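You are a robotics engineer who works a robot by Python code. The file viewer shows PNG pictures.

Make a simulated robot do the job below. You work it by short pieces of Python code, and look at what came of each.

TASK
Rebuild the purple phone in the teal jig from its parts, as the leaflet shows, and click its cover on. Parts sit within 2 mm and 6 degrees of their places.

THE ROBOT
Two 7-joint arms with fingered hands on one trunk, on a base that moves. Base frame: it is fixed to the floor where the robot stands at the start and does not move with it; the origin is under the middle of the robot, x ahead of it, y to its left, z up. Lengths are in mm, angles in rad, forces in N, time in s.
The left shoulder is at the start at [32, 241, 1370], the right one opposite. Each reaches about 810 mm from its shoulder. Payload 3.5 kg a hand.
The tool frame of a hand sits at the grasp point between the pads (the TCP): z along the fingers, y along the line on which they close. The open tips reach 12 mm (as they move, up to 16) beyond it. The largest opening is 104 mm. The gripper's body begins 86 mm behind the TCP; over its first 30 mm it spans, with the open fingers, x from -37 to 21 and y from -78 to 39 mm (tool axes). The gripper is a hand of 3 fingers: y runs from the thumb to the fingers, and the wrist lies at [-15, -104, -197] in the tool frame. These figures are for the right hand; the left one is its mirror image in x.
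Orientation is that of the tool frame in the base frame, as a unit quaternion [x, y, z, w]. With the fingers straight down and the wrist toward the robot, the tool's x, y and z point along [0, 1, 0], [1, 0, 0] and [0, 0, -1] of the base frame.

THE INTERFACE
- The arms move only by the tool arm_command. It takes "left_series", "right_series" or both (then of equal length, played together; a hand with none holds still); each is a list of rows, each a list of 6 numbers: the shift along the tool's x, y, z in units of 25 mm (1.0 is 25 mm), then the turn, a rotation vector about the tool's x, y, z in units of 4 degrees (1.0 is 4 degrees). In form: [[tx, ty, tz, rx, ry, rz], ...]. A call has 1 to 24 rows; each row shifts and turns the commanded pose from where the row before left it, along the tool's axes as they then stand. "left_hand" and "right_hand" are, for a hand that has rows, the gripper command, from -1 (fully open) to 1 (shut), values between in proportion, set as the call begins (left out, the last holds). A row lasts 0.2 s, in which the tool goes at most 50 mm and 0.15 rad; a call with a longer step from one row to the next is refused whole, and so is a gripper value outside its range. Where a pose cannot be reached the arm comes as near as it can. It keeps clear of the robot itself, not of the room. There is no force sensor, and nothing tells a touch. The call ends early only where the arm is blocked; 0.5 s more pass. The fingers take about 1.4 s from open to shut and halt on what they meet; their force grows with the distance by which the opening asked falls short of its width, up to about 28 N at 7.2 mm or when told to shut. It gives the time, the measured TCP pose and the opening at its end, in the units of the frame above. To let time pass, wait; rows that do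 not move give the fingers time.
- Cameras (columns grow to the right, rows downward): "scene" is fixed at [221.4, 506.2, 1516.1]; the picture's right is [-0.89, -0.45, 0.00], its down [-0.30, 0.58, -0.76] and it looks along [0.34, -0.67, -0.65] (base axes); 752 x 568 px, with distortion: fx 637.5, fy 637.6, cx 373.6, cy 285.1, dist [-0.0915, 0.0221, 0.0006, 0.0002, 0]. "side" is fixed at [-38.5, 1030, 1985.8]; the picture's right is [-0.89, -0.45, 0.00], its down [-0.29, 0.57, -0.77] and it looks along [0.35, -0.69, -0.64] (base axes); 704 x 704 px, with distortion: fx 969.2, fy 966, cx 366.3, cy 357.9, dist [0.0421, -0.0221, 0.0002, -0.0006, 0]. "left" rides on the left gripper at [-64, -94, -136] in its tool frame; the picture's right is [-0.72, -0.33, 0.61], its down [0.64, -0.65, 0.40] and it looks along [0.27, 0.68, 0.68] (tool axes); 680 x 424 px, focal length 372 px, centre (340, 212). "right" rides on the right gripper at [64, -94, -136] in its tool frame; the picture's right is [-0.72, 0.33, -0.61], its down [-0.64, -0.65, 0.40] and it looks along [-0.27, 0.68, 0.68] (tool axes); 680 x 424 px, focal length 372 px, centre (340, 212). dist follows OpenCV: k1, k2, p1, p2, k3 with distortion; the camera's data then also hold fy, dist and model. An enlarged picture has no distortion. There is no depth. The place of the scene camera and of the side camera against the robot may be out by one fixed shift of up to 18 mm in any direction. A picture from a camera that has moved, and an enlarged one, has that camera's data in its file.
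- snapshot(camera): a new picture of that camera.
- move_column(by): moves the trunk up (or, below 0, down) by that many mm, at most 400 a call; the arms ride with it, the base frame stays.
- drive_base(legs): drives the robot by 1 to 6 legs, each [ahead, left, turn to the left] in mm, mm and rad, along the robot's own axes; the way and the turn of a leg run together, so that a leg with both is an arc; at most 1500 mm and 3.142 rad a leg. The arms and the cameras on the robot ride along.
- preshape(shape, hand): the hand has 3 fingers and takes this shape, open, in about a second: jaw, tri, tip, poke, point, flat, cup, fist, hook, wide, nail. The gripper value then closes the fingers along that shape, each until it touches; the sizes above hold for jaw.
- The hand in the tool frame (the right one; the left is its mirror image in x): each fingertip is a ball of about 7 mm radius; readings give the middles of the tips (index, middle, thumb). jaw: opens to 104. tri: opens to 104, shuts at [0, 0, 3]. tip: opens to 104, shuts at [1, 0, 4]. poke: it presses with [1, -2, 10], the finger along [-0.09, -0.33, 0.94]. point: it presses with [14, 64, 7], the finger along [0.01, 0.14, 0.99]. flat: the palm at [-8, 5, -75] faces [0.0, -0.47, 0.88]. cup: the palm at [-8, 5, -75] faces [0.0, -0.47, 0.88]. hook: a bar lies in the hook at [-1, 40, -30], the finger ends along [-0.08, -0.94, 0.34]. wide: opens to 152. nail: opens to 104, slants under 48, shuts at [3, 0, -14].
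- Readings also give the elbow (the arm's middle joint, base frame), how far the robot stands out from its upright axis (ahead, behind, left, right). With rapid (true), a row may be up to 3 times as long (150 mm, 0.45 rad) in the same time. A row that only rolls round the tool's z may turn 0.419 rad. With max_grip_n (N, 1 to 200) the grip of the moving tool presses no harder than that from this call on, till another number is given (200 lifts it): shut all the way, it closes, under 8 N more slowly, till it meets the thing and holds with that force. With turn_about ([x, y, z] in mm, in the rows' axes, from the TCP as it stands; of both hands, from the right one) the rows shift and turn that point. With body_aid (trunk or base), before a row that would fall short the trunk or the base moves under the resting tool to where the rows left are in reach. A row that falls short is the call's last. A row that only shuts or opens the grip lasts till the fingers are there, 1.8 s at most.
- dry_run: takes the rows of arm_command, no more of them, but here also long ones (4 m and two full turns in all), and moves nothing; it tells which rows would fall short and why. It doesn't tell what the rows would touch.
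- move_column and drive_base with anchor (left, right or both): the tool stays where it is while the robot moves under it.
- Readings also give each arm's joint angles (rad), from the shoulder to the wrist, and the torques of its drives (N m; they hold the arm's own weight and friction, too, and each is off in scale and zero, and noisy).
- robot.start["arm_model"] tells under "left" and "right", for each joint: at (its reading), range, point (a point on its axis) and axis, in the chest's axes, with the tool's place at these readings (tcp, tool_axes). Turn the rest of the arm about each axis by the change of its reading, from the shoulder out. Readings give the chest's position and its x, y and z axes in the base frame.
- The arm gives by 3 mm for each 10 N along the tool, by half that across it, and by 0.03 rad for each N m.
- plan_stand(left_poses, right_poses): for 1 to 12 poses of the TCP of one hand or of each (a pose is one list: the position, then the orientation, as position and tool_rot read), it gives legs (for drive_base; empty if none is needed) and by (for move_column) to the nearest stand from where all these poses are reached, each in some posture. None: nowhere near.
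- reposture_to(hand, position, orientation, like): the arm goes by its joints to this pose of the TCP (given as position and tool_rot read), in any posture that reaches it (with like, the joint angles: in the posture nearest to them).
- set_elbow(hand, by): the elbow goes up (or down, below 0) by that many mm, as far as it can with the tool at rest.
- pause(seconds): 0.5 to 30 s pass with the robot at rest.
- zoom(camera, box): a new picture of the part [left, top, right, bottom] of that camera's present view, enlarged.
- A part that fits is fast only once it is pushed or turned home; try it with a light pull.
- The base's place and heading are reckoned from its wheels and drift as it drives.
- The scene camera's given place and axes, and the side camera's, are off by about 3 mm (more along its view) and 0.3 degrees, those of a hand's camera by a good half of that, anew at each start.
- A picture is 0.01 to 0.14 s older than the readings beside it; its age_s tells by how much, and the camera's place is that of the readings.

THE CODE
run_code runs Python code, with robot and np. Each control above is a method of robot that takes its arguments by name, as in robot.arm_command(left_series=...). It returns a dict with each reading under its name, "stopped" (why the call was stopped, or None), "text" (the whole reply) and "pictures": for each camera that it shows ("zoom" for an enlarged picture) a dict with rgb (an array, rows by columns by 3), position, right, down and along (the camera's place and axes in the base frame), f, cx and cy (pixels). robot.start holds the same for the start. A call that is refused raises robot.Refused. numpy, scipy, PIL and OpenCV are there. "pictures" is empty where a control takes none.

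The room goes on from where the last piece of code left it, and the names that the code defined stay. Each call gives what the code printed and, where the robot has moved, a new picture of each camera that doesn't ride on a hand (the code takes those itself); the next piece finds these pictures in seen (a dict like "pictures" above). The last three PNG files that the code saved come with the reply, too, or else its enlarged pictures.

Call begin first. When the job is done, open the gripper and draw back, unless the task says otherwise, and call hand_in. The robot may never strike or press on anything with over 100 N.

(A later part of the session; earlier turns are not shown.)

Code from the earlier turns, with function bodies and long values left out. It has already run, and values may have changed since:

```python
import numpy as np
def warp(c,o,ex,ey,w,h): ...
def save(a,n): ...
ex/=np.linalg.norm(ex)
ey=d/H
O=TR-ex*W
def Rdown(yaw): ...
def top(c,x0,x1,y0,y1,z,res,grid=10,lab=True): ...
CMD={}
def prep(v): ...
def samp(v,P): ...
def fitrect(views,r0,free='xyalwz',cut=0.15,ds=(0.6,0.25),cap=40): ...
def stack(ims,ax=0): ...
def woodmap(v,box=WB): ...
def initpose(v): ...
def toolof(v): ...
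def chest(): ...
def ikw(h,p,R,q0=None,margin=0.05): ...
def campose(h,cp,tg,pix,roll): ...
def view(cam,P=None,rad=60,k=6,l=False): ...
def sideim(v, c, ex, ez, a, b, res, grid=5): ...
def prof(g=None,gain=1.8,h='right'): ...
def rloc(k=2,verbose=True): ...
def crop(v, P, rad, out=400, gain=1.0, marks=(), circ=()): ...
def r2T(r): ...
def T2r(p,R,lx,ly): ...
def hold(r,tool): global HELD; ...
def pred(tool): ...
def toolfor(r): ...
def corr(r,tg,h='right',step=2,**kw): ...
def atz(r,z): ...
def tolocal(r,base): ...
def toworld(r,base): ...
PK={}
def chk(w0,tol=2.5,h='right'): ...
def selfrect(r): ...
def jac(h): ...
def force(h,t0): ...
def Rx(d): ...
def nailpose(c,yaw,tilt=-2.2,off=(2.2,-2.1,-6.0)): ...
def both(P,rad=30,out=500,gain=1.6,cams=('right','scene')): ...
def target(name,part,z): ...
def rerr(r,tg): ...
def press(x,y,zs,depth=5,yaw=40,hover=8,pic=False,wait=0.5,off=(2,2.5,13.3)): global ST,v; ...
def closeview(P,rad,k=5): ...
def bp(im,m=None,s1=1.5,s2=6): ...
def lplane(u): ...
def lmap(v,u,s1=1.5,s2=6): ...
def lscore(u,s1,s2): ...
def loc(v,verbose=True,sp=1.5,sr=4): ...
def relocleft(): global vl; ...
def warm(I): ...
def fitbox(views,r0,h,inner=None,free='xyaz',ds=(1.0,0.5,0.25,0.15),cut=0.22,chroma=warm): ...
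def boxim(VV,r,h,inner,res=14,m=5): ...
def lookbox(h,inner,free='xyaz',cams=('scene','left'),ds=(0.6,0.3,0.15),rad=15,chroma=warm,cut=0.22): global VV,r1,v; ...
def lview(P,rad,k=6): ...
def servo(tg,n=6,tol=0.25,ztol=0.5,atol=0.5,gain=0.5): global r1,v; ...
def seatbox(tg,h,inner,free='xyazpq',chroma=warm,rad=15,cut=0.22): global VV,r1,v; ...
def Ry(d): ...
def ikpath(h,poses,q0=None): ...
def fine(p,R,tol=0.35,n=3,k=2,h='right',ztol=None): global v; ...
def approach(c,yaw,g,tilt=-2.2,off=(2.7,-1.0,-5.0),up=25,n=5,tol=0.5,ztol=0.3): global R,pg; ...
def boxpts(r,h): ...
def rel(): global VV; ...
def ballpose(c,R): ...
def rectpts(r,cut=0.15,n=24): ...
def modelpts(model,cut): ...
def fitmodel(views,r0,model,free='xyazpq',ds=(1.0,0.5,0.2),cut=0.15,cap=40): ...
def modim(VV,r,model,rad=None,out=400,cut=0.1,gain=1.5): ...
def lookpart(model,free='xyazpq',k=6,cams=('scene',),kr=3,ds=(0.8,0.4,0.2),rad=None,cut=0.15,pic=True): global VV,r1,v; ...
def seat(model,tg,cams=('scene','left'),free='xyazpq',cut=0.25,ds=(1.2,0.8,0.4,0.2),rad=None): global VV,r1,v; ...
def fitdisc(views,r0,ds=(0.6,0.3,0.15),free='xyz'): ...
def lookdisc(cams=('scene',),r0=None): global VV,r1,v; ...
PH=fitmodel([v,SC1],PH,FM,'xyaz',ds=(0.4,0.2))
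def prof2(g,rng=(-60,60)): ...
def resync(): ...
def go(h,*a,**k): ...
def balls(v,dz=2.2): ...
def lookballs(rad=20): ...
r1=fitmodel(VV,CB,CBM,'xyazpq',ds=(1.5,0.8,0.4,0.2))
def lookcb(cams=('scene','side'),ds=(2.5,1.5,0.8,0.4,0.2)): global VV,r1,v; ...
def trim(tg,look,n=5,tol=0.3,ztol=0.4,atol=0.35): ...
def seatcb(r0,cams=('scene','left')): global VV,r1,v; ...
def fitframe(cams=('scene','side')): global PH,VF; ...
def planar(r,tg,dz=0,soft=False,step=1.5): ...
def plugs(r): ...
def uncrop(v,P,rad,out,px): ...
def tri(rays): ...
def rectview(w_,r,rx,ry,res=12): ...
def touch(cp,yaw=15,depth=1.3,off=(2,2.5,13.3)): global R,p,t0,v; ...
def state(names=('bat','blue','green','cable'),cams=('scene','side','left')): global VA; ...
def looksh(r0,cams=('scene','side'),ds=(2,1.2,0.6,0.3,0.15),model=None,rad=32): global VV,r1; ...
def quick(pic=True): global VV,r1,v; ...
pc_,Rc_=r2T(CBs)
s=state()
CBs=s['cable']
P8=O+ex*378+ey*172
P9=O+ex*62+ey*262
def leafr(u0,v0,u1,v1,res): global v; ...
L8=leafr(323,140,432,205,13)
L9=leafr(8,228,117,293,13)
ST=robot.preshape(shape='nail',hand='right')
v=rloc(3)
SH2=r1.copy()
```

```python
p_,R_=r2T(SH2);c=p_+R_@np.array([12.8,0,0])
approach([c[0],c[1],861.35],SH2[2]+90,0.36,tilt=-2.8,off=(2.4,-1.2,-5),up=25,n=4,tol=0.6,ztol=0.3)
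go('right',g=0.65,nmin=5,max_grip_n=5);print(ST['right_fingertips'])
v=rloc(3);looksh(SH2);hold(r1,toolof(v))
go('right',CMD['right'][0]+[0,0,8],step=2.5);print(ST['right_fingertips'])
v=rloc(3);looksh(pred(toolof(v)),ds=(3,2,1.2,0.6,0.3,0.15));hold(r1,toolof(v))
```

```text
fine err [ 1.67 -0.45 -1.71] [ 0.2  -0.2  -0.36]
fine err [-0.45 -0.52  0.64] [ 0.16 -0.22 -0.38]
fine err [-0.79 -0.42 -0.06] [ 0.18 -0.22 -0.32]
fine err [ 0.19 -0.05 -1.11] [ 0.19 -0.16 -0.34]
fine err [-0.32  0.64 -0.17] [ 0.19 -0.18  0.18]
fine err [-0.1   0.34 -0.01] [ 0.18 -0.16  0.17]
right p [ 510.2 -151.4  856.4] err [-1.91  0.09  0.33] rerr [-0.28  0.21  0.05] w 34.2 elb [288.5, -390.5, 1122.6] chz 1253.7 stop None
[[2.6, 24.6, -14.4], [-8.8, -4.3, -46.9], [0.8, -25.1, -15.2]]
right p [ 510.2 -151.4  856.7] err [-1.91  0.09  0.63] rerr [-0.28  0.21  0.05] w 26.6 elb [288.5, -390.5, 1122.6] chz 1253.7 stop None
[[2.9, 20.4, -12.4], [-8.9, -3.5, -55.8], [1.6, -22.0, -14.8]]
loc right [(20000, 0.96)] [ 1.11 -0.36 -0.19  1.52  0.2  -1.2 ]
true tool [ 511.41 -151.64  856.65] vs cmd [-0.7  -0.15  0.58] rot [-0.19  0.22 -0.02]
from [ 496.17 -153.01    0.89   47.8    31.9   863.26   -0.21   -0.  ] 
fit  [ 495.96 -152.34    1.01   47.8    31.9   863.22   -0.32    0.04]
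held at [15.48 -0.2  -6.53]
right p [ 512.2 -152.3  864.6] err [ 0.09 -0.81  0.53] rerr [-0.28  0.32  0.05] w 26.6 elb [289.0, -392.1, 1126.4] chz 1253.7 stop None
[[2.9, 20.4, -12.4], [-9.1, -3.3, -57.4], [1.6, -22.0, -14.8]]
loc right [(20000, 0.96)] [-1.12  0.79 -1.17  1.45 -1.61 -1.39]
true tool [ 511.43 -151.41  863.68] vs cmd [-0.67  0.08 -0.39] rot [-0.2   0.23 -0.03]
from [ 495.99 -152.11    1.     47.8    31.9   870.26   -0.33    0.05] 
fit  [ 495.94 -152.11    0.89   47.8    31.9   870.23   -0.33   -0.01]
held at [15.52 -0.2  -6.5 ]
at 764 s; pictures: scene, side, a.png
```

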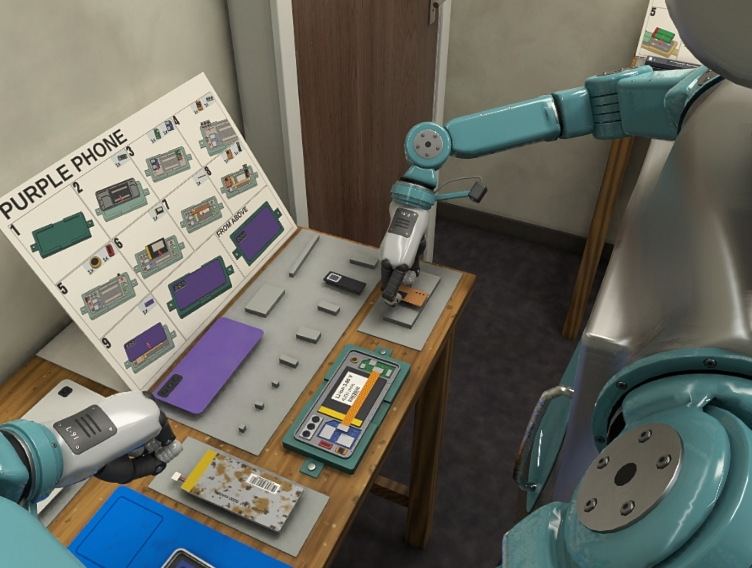

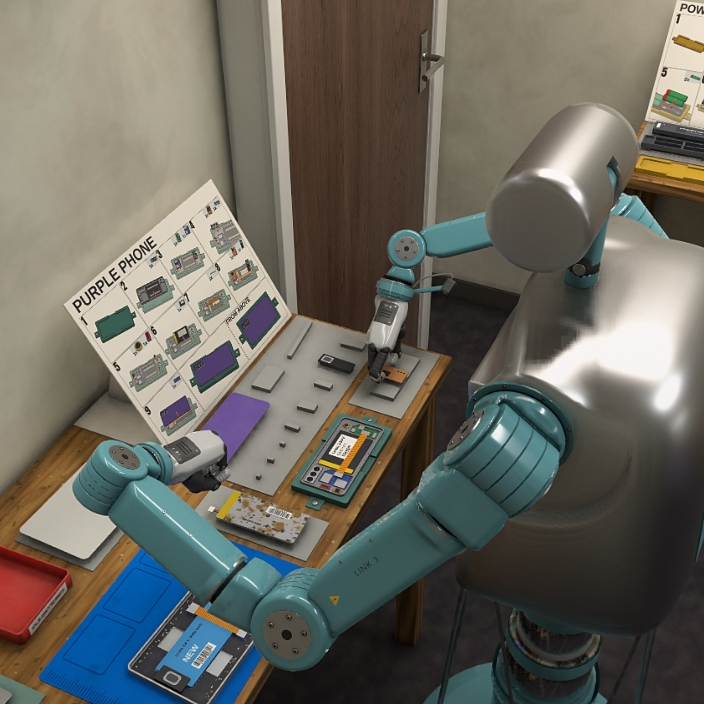

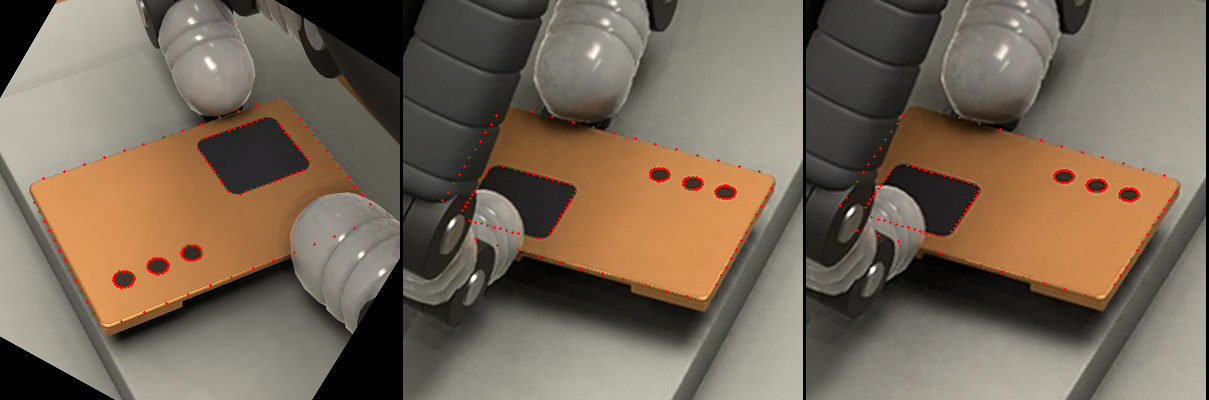

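```python
resync();fitframe()
tgs=toworld(PK['shield'],PH);tgs[5]=864.2;print(tgs)
pt,Rt=toolfor(atz(tgs,875))
ikpath('right',[(CMD['right'][0]+[0,0,28],CMD['right'][1]),(pt+[0,0,22],Rt),(pt,Rt)])
go('right',CMD['right'][0]+[0,0,28],step=8,v=False)
go('right',pt+[0,0,22],Rt,step=20,v=False)
go('right',pt,Rt,step=8)
def lookS(cams=('scene','left'),ds=(2,1.2,0.6,0.3,0.15)):
    global v
    v=rloc(3,False);looksh(pred(toolof(v)),cams=cams,ds=ds)
lookS();hold(r1,toolof(v))
corr(r1,atz(tgs,869),step=3,v=False)
print(trim(atz(tgs,868),lookS,n=4,tol=0.35,ztol=0.7,atol=0.5))
```

```text
frame [483.38  58.44   2.69  76.67 163.65 864.4    0.     0.  ] was [483.38  58.45   2.69  76.67 163.65 864.4    0.     0.  ]
[470.4  108.79   2.69  47.8   31.9  864.2    0.     0.  ]
[ 511.43 -151.41  891.68] True True [ 0.91  1.04 -1.11  1.7   1.83 -1.07 -1.19] elbow [ 289.36 -398.55 1140.25] wrist [ 528.48 -264.48 1083.79]
[485.85 110.01 890.45] True True [ 1.04  0.45 -1.35  1.73  1.33 -0.96 -0.49] elbow [ 387.37 -256.54 1091.46] wrist [ 506.74   -3.55 1082.02]
[485.85 110.01 868.45] True True [ 1.01  0.44 -1.36  1.68  1.32 -0.92 -0.54] elbow [ 382.52 -253.48 1082.73] wrist [ 506.53   -3.59 1060.05]
right p [485.8 109.7 869.6] err [-0.05 -0.31  1.15] rerr [ 0.06 -0.08  0.23] w 26.6 elb [376.0, -253.5, 1074.4] chz 1251.2 stop None
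loc left [(20000, 0.76)] [-0.46 -2.83 -2.95 -5.3   2.06  5.94]
from [469.33 108.72   2.95  47.8   31.9  875.69   0.05  -0.16] 
fit  [469.43 108.74   2.8   47.8   31.9  875.8    0.19   0.15]
held at [15.42 -0.18 -6.61]
corr [ 0.97  0.05 -6.8 ] [-0.19 -0.15 -0.11]
loc left [(20000, 0.76)] [-0.4  -2.81 -2.92 -5.25  2.24  5.9 ]
from [469.49 108.67   2.73  47.8   31.9  869.78   0.19   0.05] 
fit  [469.9  108.27   4.37  47.8   31.9  868.91   0.73  -2.2 ]
held at [15.03 -0.65 -5.77]
0 err [ 0.5   0.52 -0.91] [-0.7   2.21 -1.68]
loc left [(20000, 0.76)] [-0.4  -2.88 -2.93 -5.22  2.39  5.85]
from [469.99 107.89   2.88  47.8   31.9  868.2   -0.19  -0.36] 
fit  [470.22 107.62   3.72  47.8   31.9  868.03  -0.36  -1.34]
held at [14.8  -0.93 -5.61]
1 err [ 0.18  1.17 -0.03] [ 0.37  1.34 -1.03]
loc left [(20000, 0.76)] [-0.3  -2.81 -2.87 -5.2   2.21  5.79]
from [470.48 108.54   2.94  47.8   31.9  867.65  -0.05  -0.13] 
fit  [470.48 108.55   2.86  47.8   31.9  867.6   -0.02  -0.39]
held at [14.79 -0.92 -5.57]
2 err [-0.09  0.24  0.4 ] [ 0.02  0.39 -0.17]
True
at 771 s; pictures: scene, side, a.png
```

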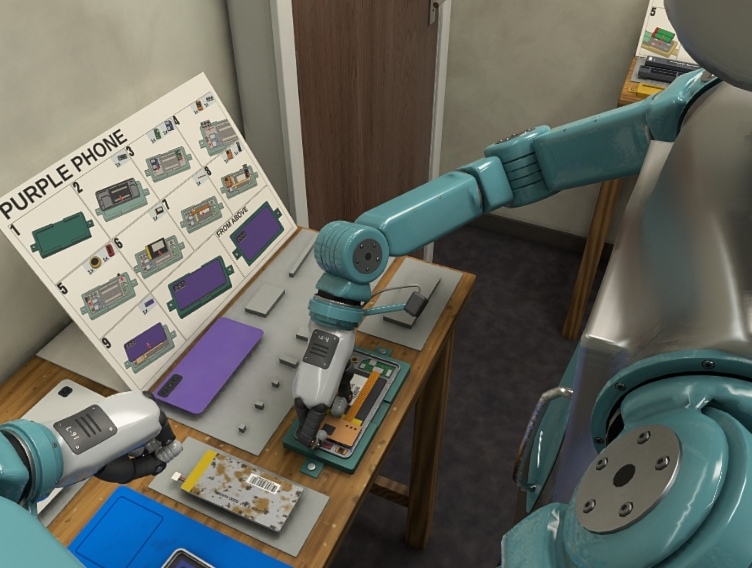

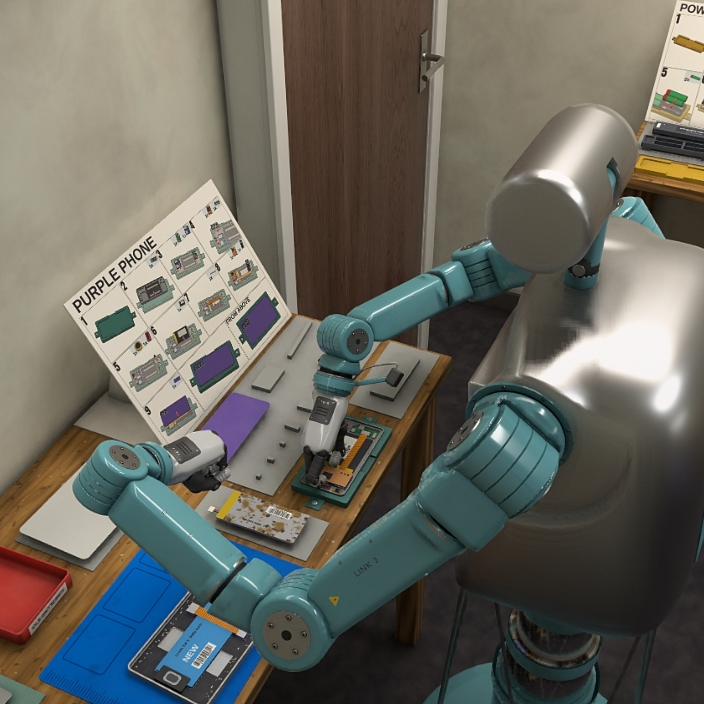

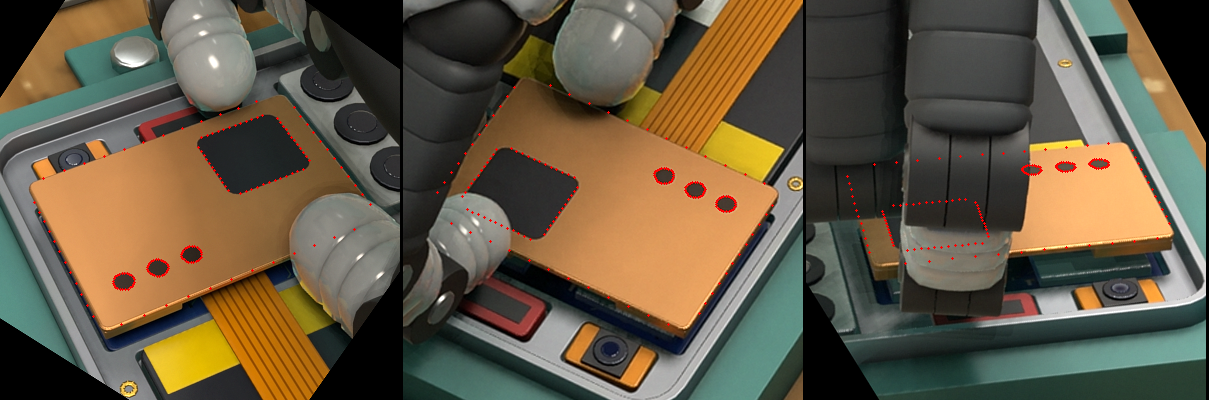

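```python
t0=np.array(ST['right_joint torques'])
for dz in (-1.8,-1.2):
    e=tgs[:2]-r1[:2]
    go('right',CMD['right'][0]+np.r_[e*0.5,dz],step=1,v=False)
    lookS(ds=(1.2,0.6,0.3,0.15));hold(r1,toolof(v));print('local',tolocal(r1,PH),'F',force('right',t0),ST['right_fingertips'][0],ST['right_fingertips'][2])
```

```text
loc left [(20000, 0.77)] [-0.35 -2.84 -2.87 -5.11  2.4   5.84]
from [470.64 108.94   2.83  47.8   31.9  865.19  -0.05  -0.57] 
fit  [469.96 109.37   0.59  47.8   31.9  865.33   0.53   0.63]
held at [15.48 -0.47 -5.66]
local [-11.01  51.5   -2.1   47.8   31.9    0.93   0.56   0.6 ] F [ 1.04  1.27 -1.35] [2.9, 20.4, -12.4] [1.6, -21.9, -14.7]
loc left [(20000, 0.76)] [-0.34 -2.88 -2.93 -5.24  2.28  5.78]
from [470.22 109.03   0.63  47.8   31.9  864.98   0.62   0.67] 
fit  [470.15 108.91   0.44  47.8   31.9  865.32   0.58   1.31]
held at [15.56 -0.58 -5.99]
local [-10.84  51.03  -2.25  47.8   31.9    0.91   0.64   1.28] F [ 0.56  3.34 -0.9 ] [2.9, 20.4, -12.4] [1.6, -21.9, -14.7]
at 773 s; pictures: scene, side, a.png
```

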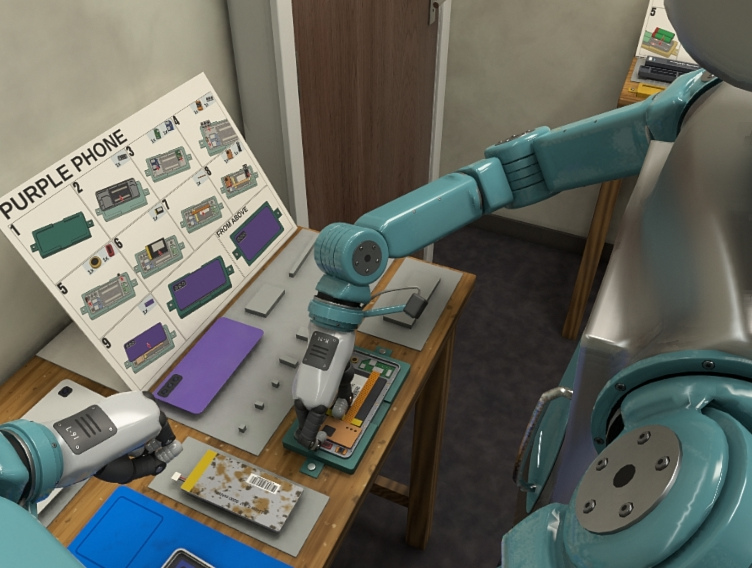

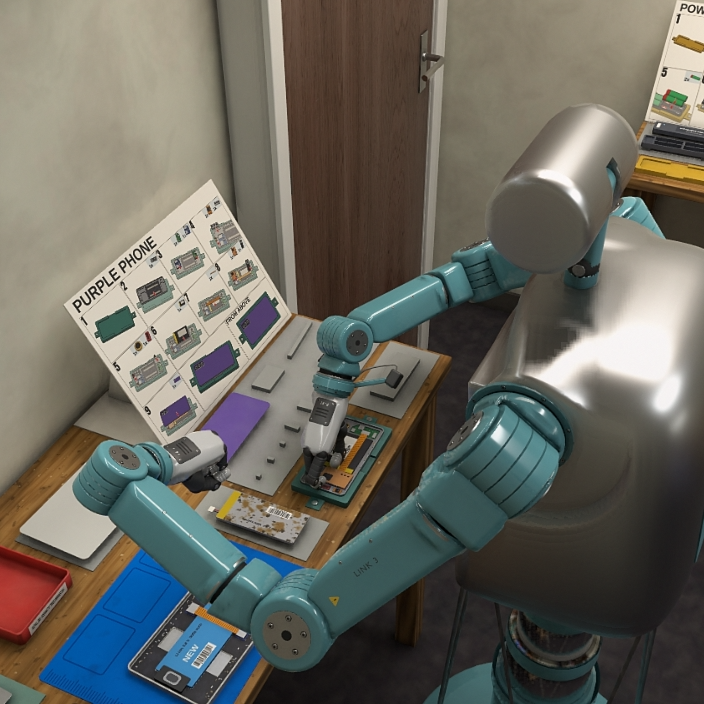

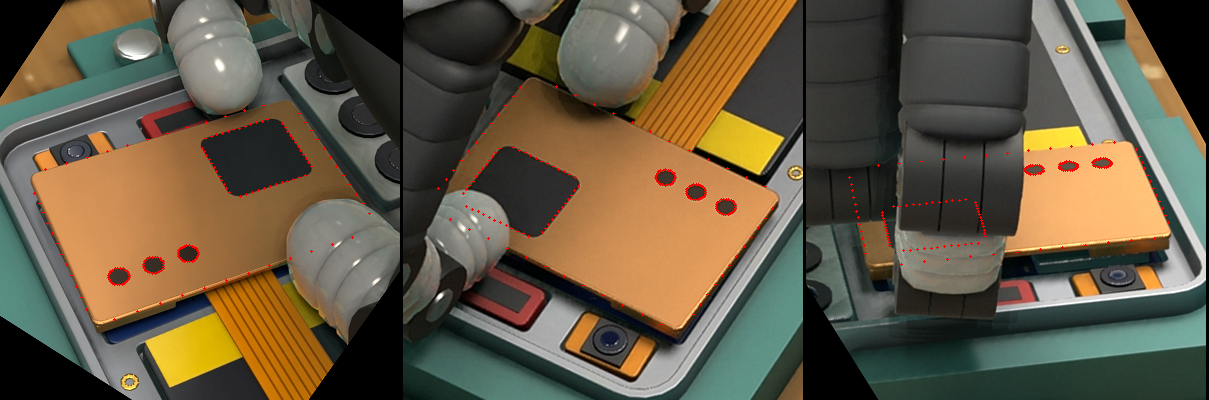

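```python
for i in range(3):
    l=tolocal(r1,PH)
    if abs(l[0]+10.6)<0.45 and abs(l[1]-50.9)<0.45 and abs(l[2])<0.7: break
    planar(r1,tgs,soft=(i>0),dz=0.3 if i==0 else 0)
    lookS(ds=(1.2,0.6,0.3,0.15));hold(r1,toolof(v));print('local',tolocal(r1,PH),'F',force('right',t0))
```

```text
loc left [(20000, 0.76)] [-0.3  -2.85 -2.9  -5.15  2.32  5.85]
from [470.91 108.22   2.71  47.8   31.9  865.4    0.32   1.33] 
fit  [470.88 108.23   2.48  47.8   31.9  865.46   0.39   1.5 ]
held at [15.6  -0.57 -6.05]
local [-10.14  50.32  -0.21  47.8   31.9    1.06   0.46   1.48] F [ 0.26  0.64 -1.  ]
loc left [(20000, 0.76)] [-0.31 -2.83 -2.89 -5.25  2.14  5.75]
from [471.01 108.3    2.48  47.8   31.9  865.58   0.42   1.41] 
fit  [471.02 108.31   2.52  47.8   31.9  865.54   0.49   1.46]
held at [15.59 -0.56 -6.02]
local [-10.    50.39  -0.17  47.8   31.9    1.14   0.56   1.43] F [-0.29 -0.52 -0.08]
loc left [(20000, 0.76)] [-0.38 -2.84 -2.88 -5.22  2.22  5.85]
from [471.03 108.53   2.52  47.8   31.9  865.37   0.55   1.48] 
fit  [470.99 108.39   2.54  47.8   31.9  865.54   0.49   1.5 ]
held at [15.63 -0.7  -6.18]
local [-10.02  50.47  -0.15  47.8   31.9    1.14   0.56   1.48] F [ 0.48  0.1  -0.67]
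at 774 s; pictures: scene, side, a.png
```

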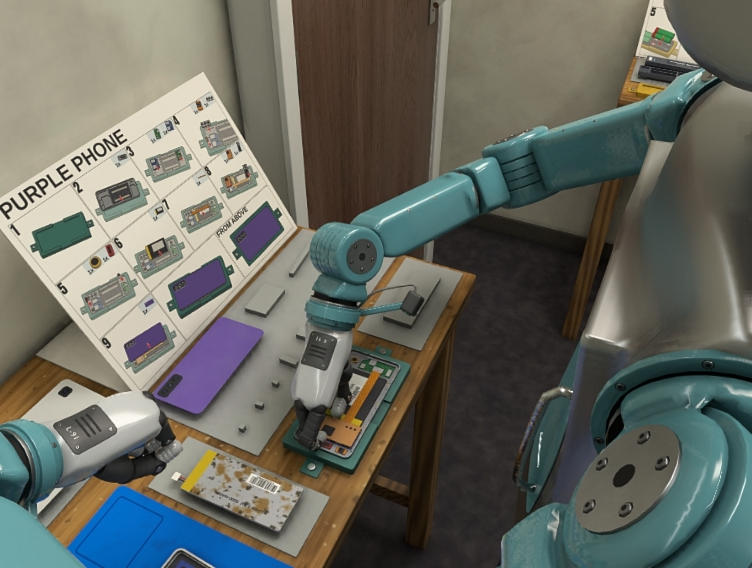

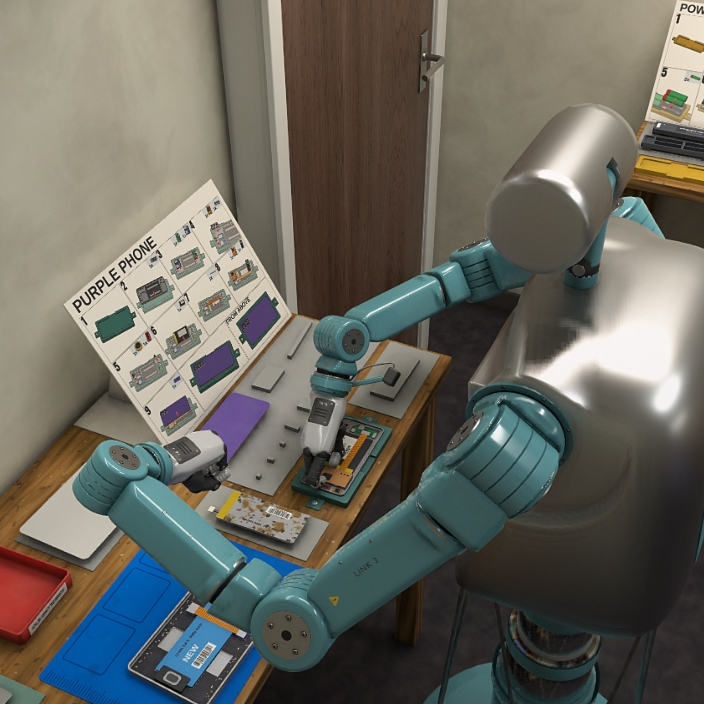

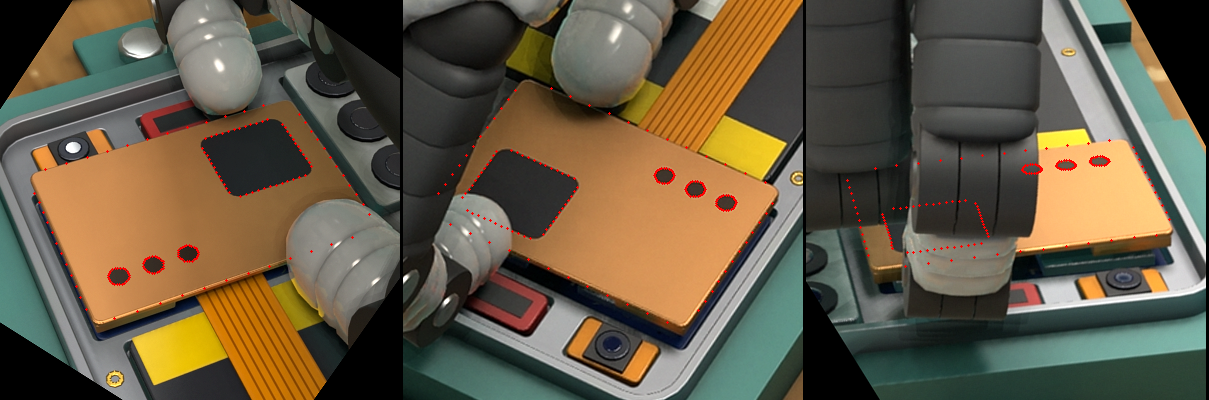

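```python
go('right',g=0.38,nmin=3)
v=rloc(3,False);resync();looksh(tgs,cams=('scene','left','side'),ds=(2.5,1.5,0.8,0.4,0.2));fitframe();print(tolocal(r1,PH))
```

```text
right p [485.6 110.1 859.1] err [-1.06 -1.23  1.51] rerr [-0.03 -0.26  0.17] w 32.0 elb [380.2, -246.5, 1074.5] chz 1251.2 stop None
loc left [(20000, 0.76)] [-0.46 -2.82 -2.89 -5.23  2.12  5.9 ]
from [470.4  108.79   2.69  47.8   31.9  864.2    0.     0.  ] 
fit  [470.92 108.97   2.26  47.8   31.9  864.41  -0.38  -0.14]
frame [483.36  58.36   2.61  76.67 163.65 864.4    0.     0.  ] was [483.38  58.44   2.69  76.67 163.65 864.4    0.     0.  ]
[-10.12  51.12  -0.35  47.8   31.9    0.01  -0.38  -0.12]
at 775 s; pictures: scene, side, a.png
```

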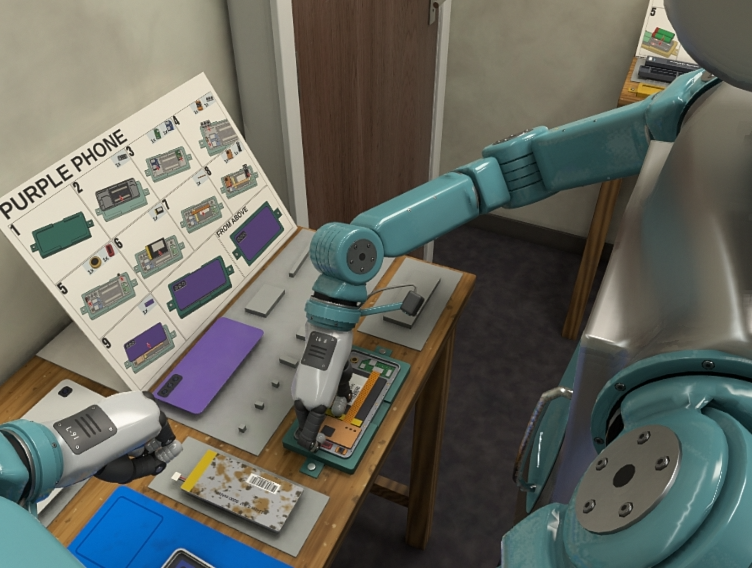

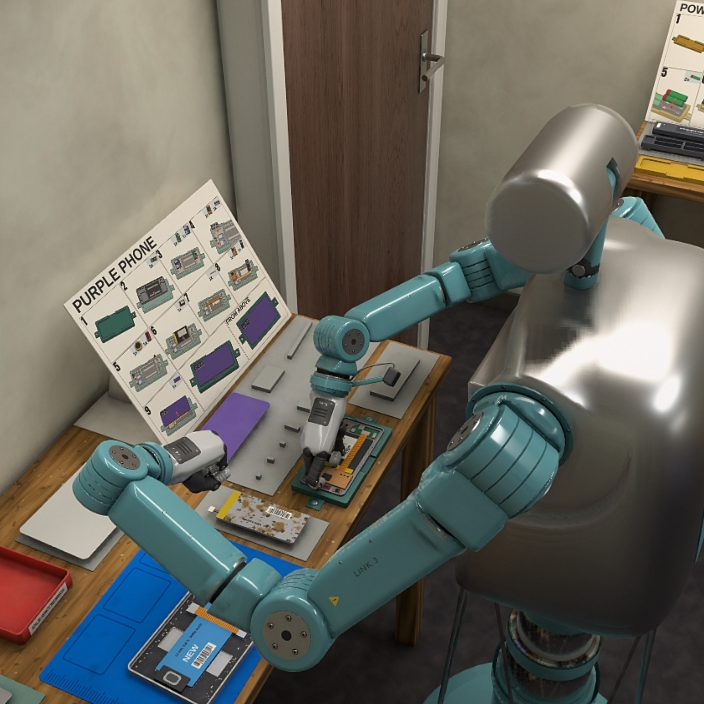

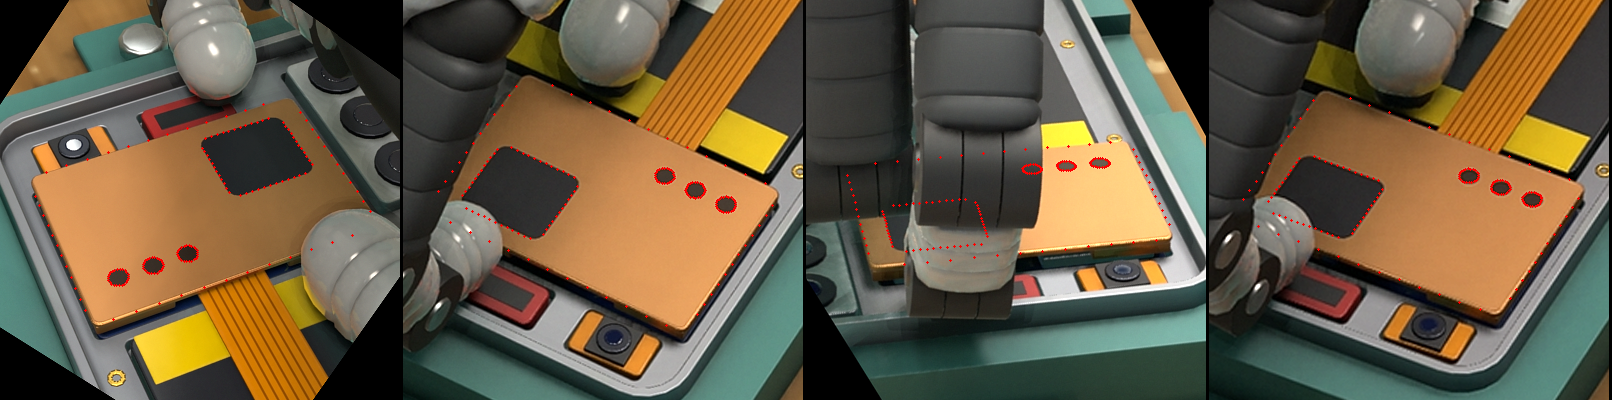

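```python
SHs=r1.copy()
go('right',CMD['right'][0]+[0,0,8],step=2,v=False)
go('right',CMD['right'][0]+[0,0,35],step=12,v=False)
ST=robot.preshape(shape='poke',hand='right')
press(SHs[0],SHs[1],864.1,depth=4.5,yaw=40)
go('right',CMD['right'][0]+[0,0,25],step=10,v=False)
go('right',[540,10,925],Rdown(40),step=25,v=False)
v=rloc(3,False);resync();looksh(SHs,cams=('scene','left','side'),ds=(0.8,0.4,0.2));fitframe();print(tolocal(r1,PH));SHs=r1.copy()
```

```text
press at 470.91640972548095 108.96855505799452 tool-contact [ 0.85  0.62 -1.33] F [1.32 1.7  5.74] [3.0, -3.2, 2.3]
loc left [(20000, 0.82)] [-0.28 -2.82 -2.91 -5.26  2.5   5.64]
from [470.92 108.97   2.26  47.8   31.9  864.41  -0.38  -0.14] 
fit  [470.74 108.75   2.09  47.8   31.9  864.62  -0.02   0.13]
frame [483.74  58.21   2.59  76.67 163.65 864.4    0.     0.  ] was [483.36  58.36   2.61  76.67 163.65 864.4    0.     0.  ]
[-10.71  51.08  -0.5   47.8   31.9    0.21  -0.01   0.13]
at 788 s; pictures: scene, side, a.png
```

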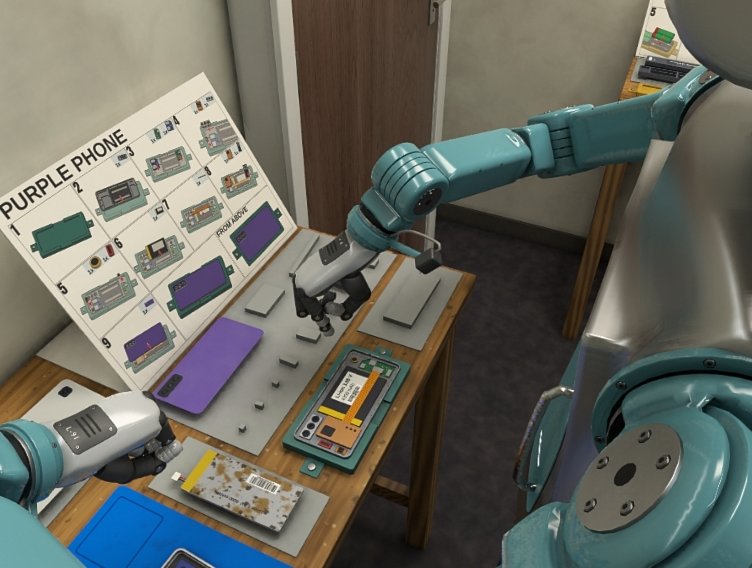

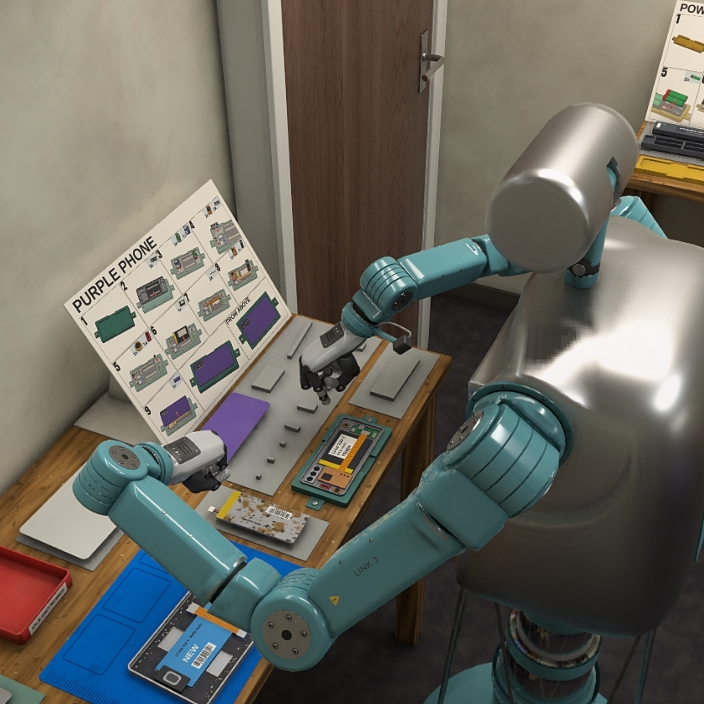

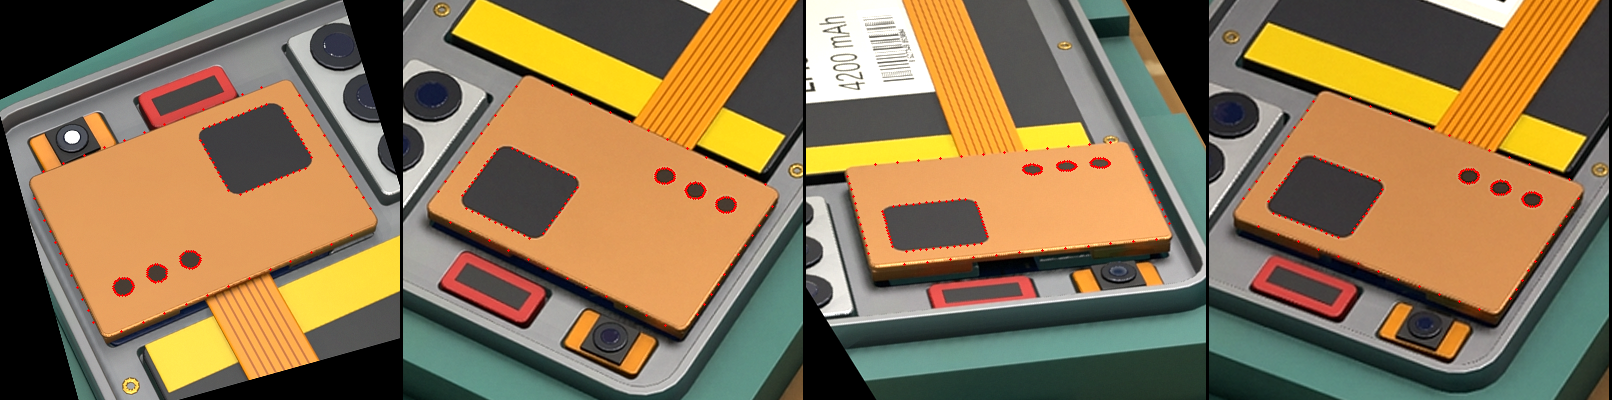

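```python
ST=robot.preshape(shape='nail',hand='right')
go('right',[625,-195,920],Rdown(88),step=28,g=0.5,v=False)
v=rloc(3);resync()
P=np.array([604,-143.5,863.])
VP=[closeview(P,42,6),view('scene',P,42,6),view('side',P,42,6)]
save(stack([stack([top(w_,565,643,-168,-120,863.3,9) for w_ in VP],1)],0),'a.png')
save(stack([crop(w_,P,38,620,2.6) for w_ in VP[:2]],1),'b.png')
```

```text
loc right [(20000, 0.89)] [-0.41  1.18  0.24  2.41 -0.19 -1.65]
true tool [ 626.97 -192.41  920.78] vs cmd [1.97 2.59 0.78] rot [ 0.36 -0.13 -0.27]
at 791 s; pictures: scene, side, a.png, b.png
```

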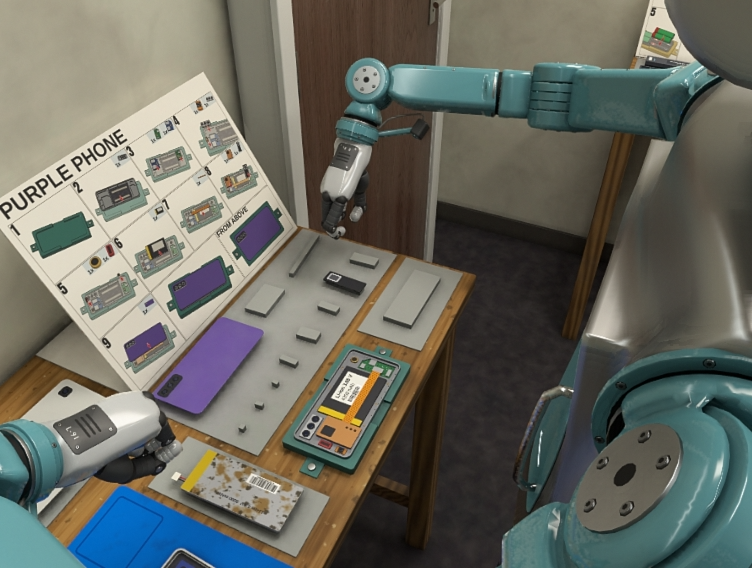

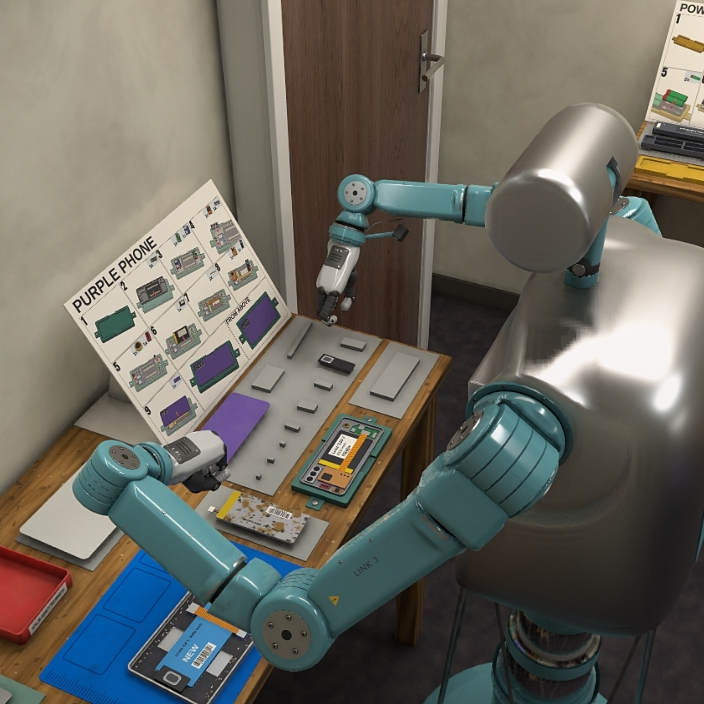

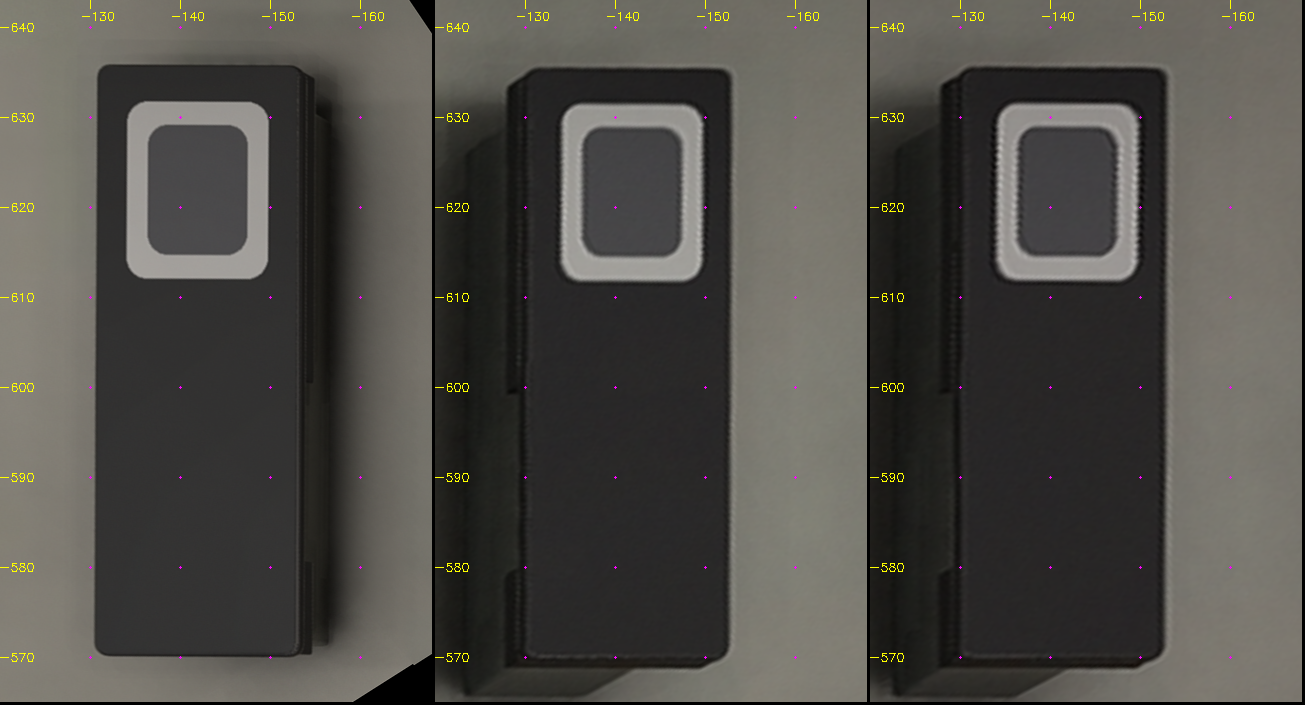

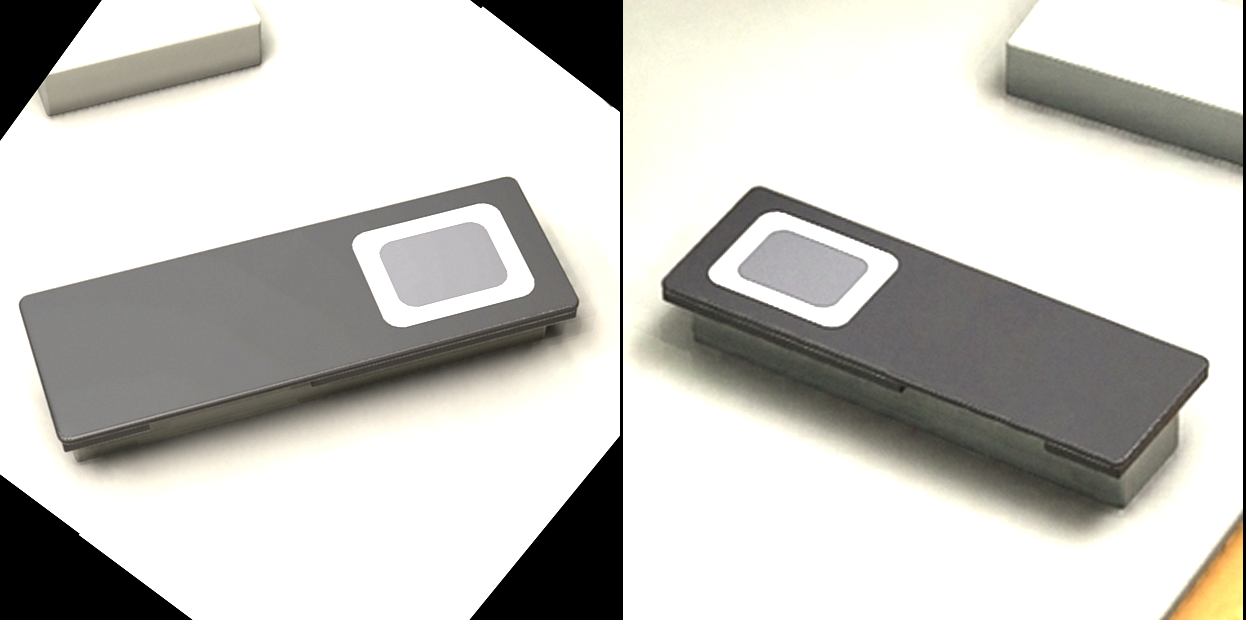

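```python
ring=fitrect(VP,[621.9,-141.9,-0.2,19.8,15.8,863.3,0,0],'xyalwz',ds=(0.4,0.2));inner=fitrect(VP,[621.9,-141.9,-0.2,14.5,11.2,863.3,0,0],'xyalwz',ds=(0.4,0.2));print(ring,inner)
ol=fitrect(VP,[602.9,-141.8,-0.2,65.6,22.4,863.0,0,0],'xyalwz',ds=(0.3,0.15));print(ol)
SP=np.array([ol[0],ring[1]+0.05,ol[2],65.6,22.5,ring[5],0,0])
dx=ring[0]-SP[0];print(dx)
SPM=[np.array([0,0,0,65.6,22.5,-0.35,0,0]),np.array([dx,0,0,ring[3],ring[4],0,0,0]),np.array([dx,0,0,inner[3],inner[4],inner[5]-ring[5],0,0])]
SP=fitmodel(VP,SP,SPM,'xyazpq',ds=(0.4,0.2));print(SP)
p_,R_=r2T(SP);c=p_+R_@np.array([4.0,0,0])
approach([c[0],c[1],861.45],SP[2]+90,0.53,tilt=-2.8,off=(2.4,-1.0,-5),up=25,n=4,tol=0.6,ztol=0.3)
go('right',g=0.85,nmin=5,max_grip_n=5);print(ST['right_fingertips'])
v=rloc(3);looksh(SP,model=SPM,rad=38);hold(r1,toolof(v))
go('right',CMD['right'][0]+[0,0,8],step=2.5);print(ST['right_fingertips'])
v=rloc(3);looksh(pred(toolof(v)),ds=(2,1.2,0.6,0.3,0.15),model=SPM,rad=38);hold(r1,toolof(v))
```

```text
[ 621.86 -141.88   -0.29   19.68   15.7   863.26    0.      0.  ] [ 621.9  -141.89   -0.32   14.42   11.08  863.26    0.      0.  ]
[ 602.98 -141.72   -0.2    65.79   22.68  863.05    0.      0.  ]
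18.877078758540733
[ 602.99 -141.76   -0.33   65.6    22.5   863.31    0.07   -0.  ]
fine err [0.76 0.86 0.19] [ 0.15 -0.13  0.03]
fine err [ 0.81  0.78 -0.07] [ 0.17 -0.05  0.05]
fine err [ 1.01  0.71 -1.42] [ 0.16 -0.13  0.08]
fine err [ 0.44  0.32 -0.12] [ 0.16 -0.1   0.07]
right p [ 609.  -142.   855.7] err [-1.42 -2.31 -1.69] rerr [-0.28  0.01 -0.13] w 24.3 elb [360.7, -320.6, 1107.9] chz 1253.6 stop None
[[2.5, 20.7, -13.2], [-8.8, -3.7, -47.9], [1.8, -20.3, -15.1]]
right p [ 609.  -141.9  856.1] err [-1.42 -2.21 -1.29] rerr [-0.28  0.01 -0.13] w 16.7 elb [360.7, -320.6, 1107.9] chz 1253.6 stop None
[[2.9, 16.5, -12.7], [-8.9, -4.2, -55.0], [3.0, -17.2, -15.3]]
loc right [(20000, 0.94)] [0.29 0.94 0.92 1.61 0.83 0.97]
true tool [ 609.08 -140.69  857.13] vs cmd [-1.33 -1.   -0.27] rot [-0.19  0.06 -0.07]
from [ 602.99 -141.76   -0.33   65.6    22.5   863.31    0.07   -0.  ] 
fit  [ 602.2  -141.37   -0.91   65.6    22.5   863.53    1.2    -0.28]
held at [ 6.88 -0.44 -6.42]
right p [ 609.5 -141.3  864.3] err [-0.92 -1.61 -1.09] rerr [-0.28  0.01 -0.13] w 16.7 elb [358.2, -322.1, 1109.5] chz 1253.6 stop None
[[2.9, 16.5, -12.7], [-9.2, -3.7, -57.1], [2.5, -16.5, -14.9]]
loc right [(20000, 0.94)] [ 0.21  0.83 -0.38  1.91  1.32  1.09]
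true tool [ 609.43 -140.15  864.03] vs cmd [-0.99 -0.46 -1.36] rot [-0.17  0.09 -0.07]
from [ 602.56 -140.84   -0.9    65.6    22.5   870.43    1.21   -0.25] 
fit  [ 602.63 -141.     -0.1    65.6    22.5   870.32    1.39   -1.07]
held at [ 6.8  -0.61 -6.32]
at 798 s; pictures: scene, side, a.png
```

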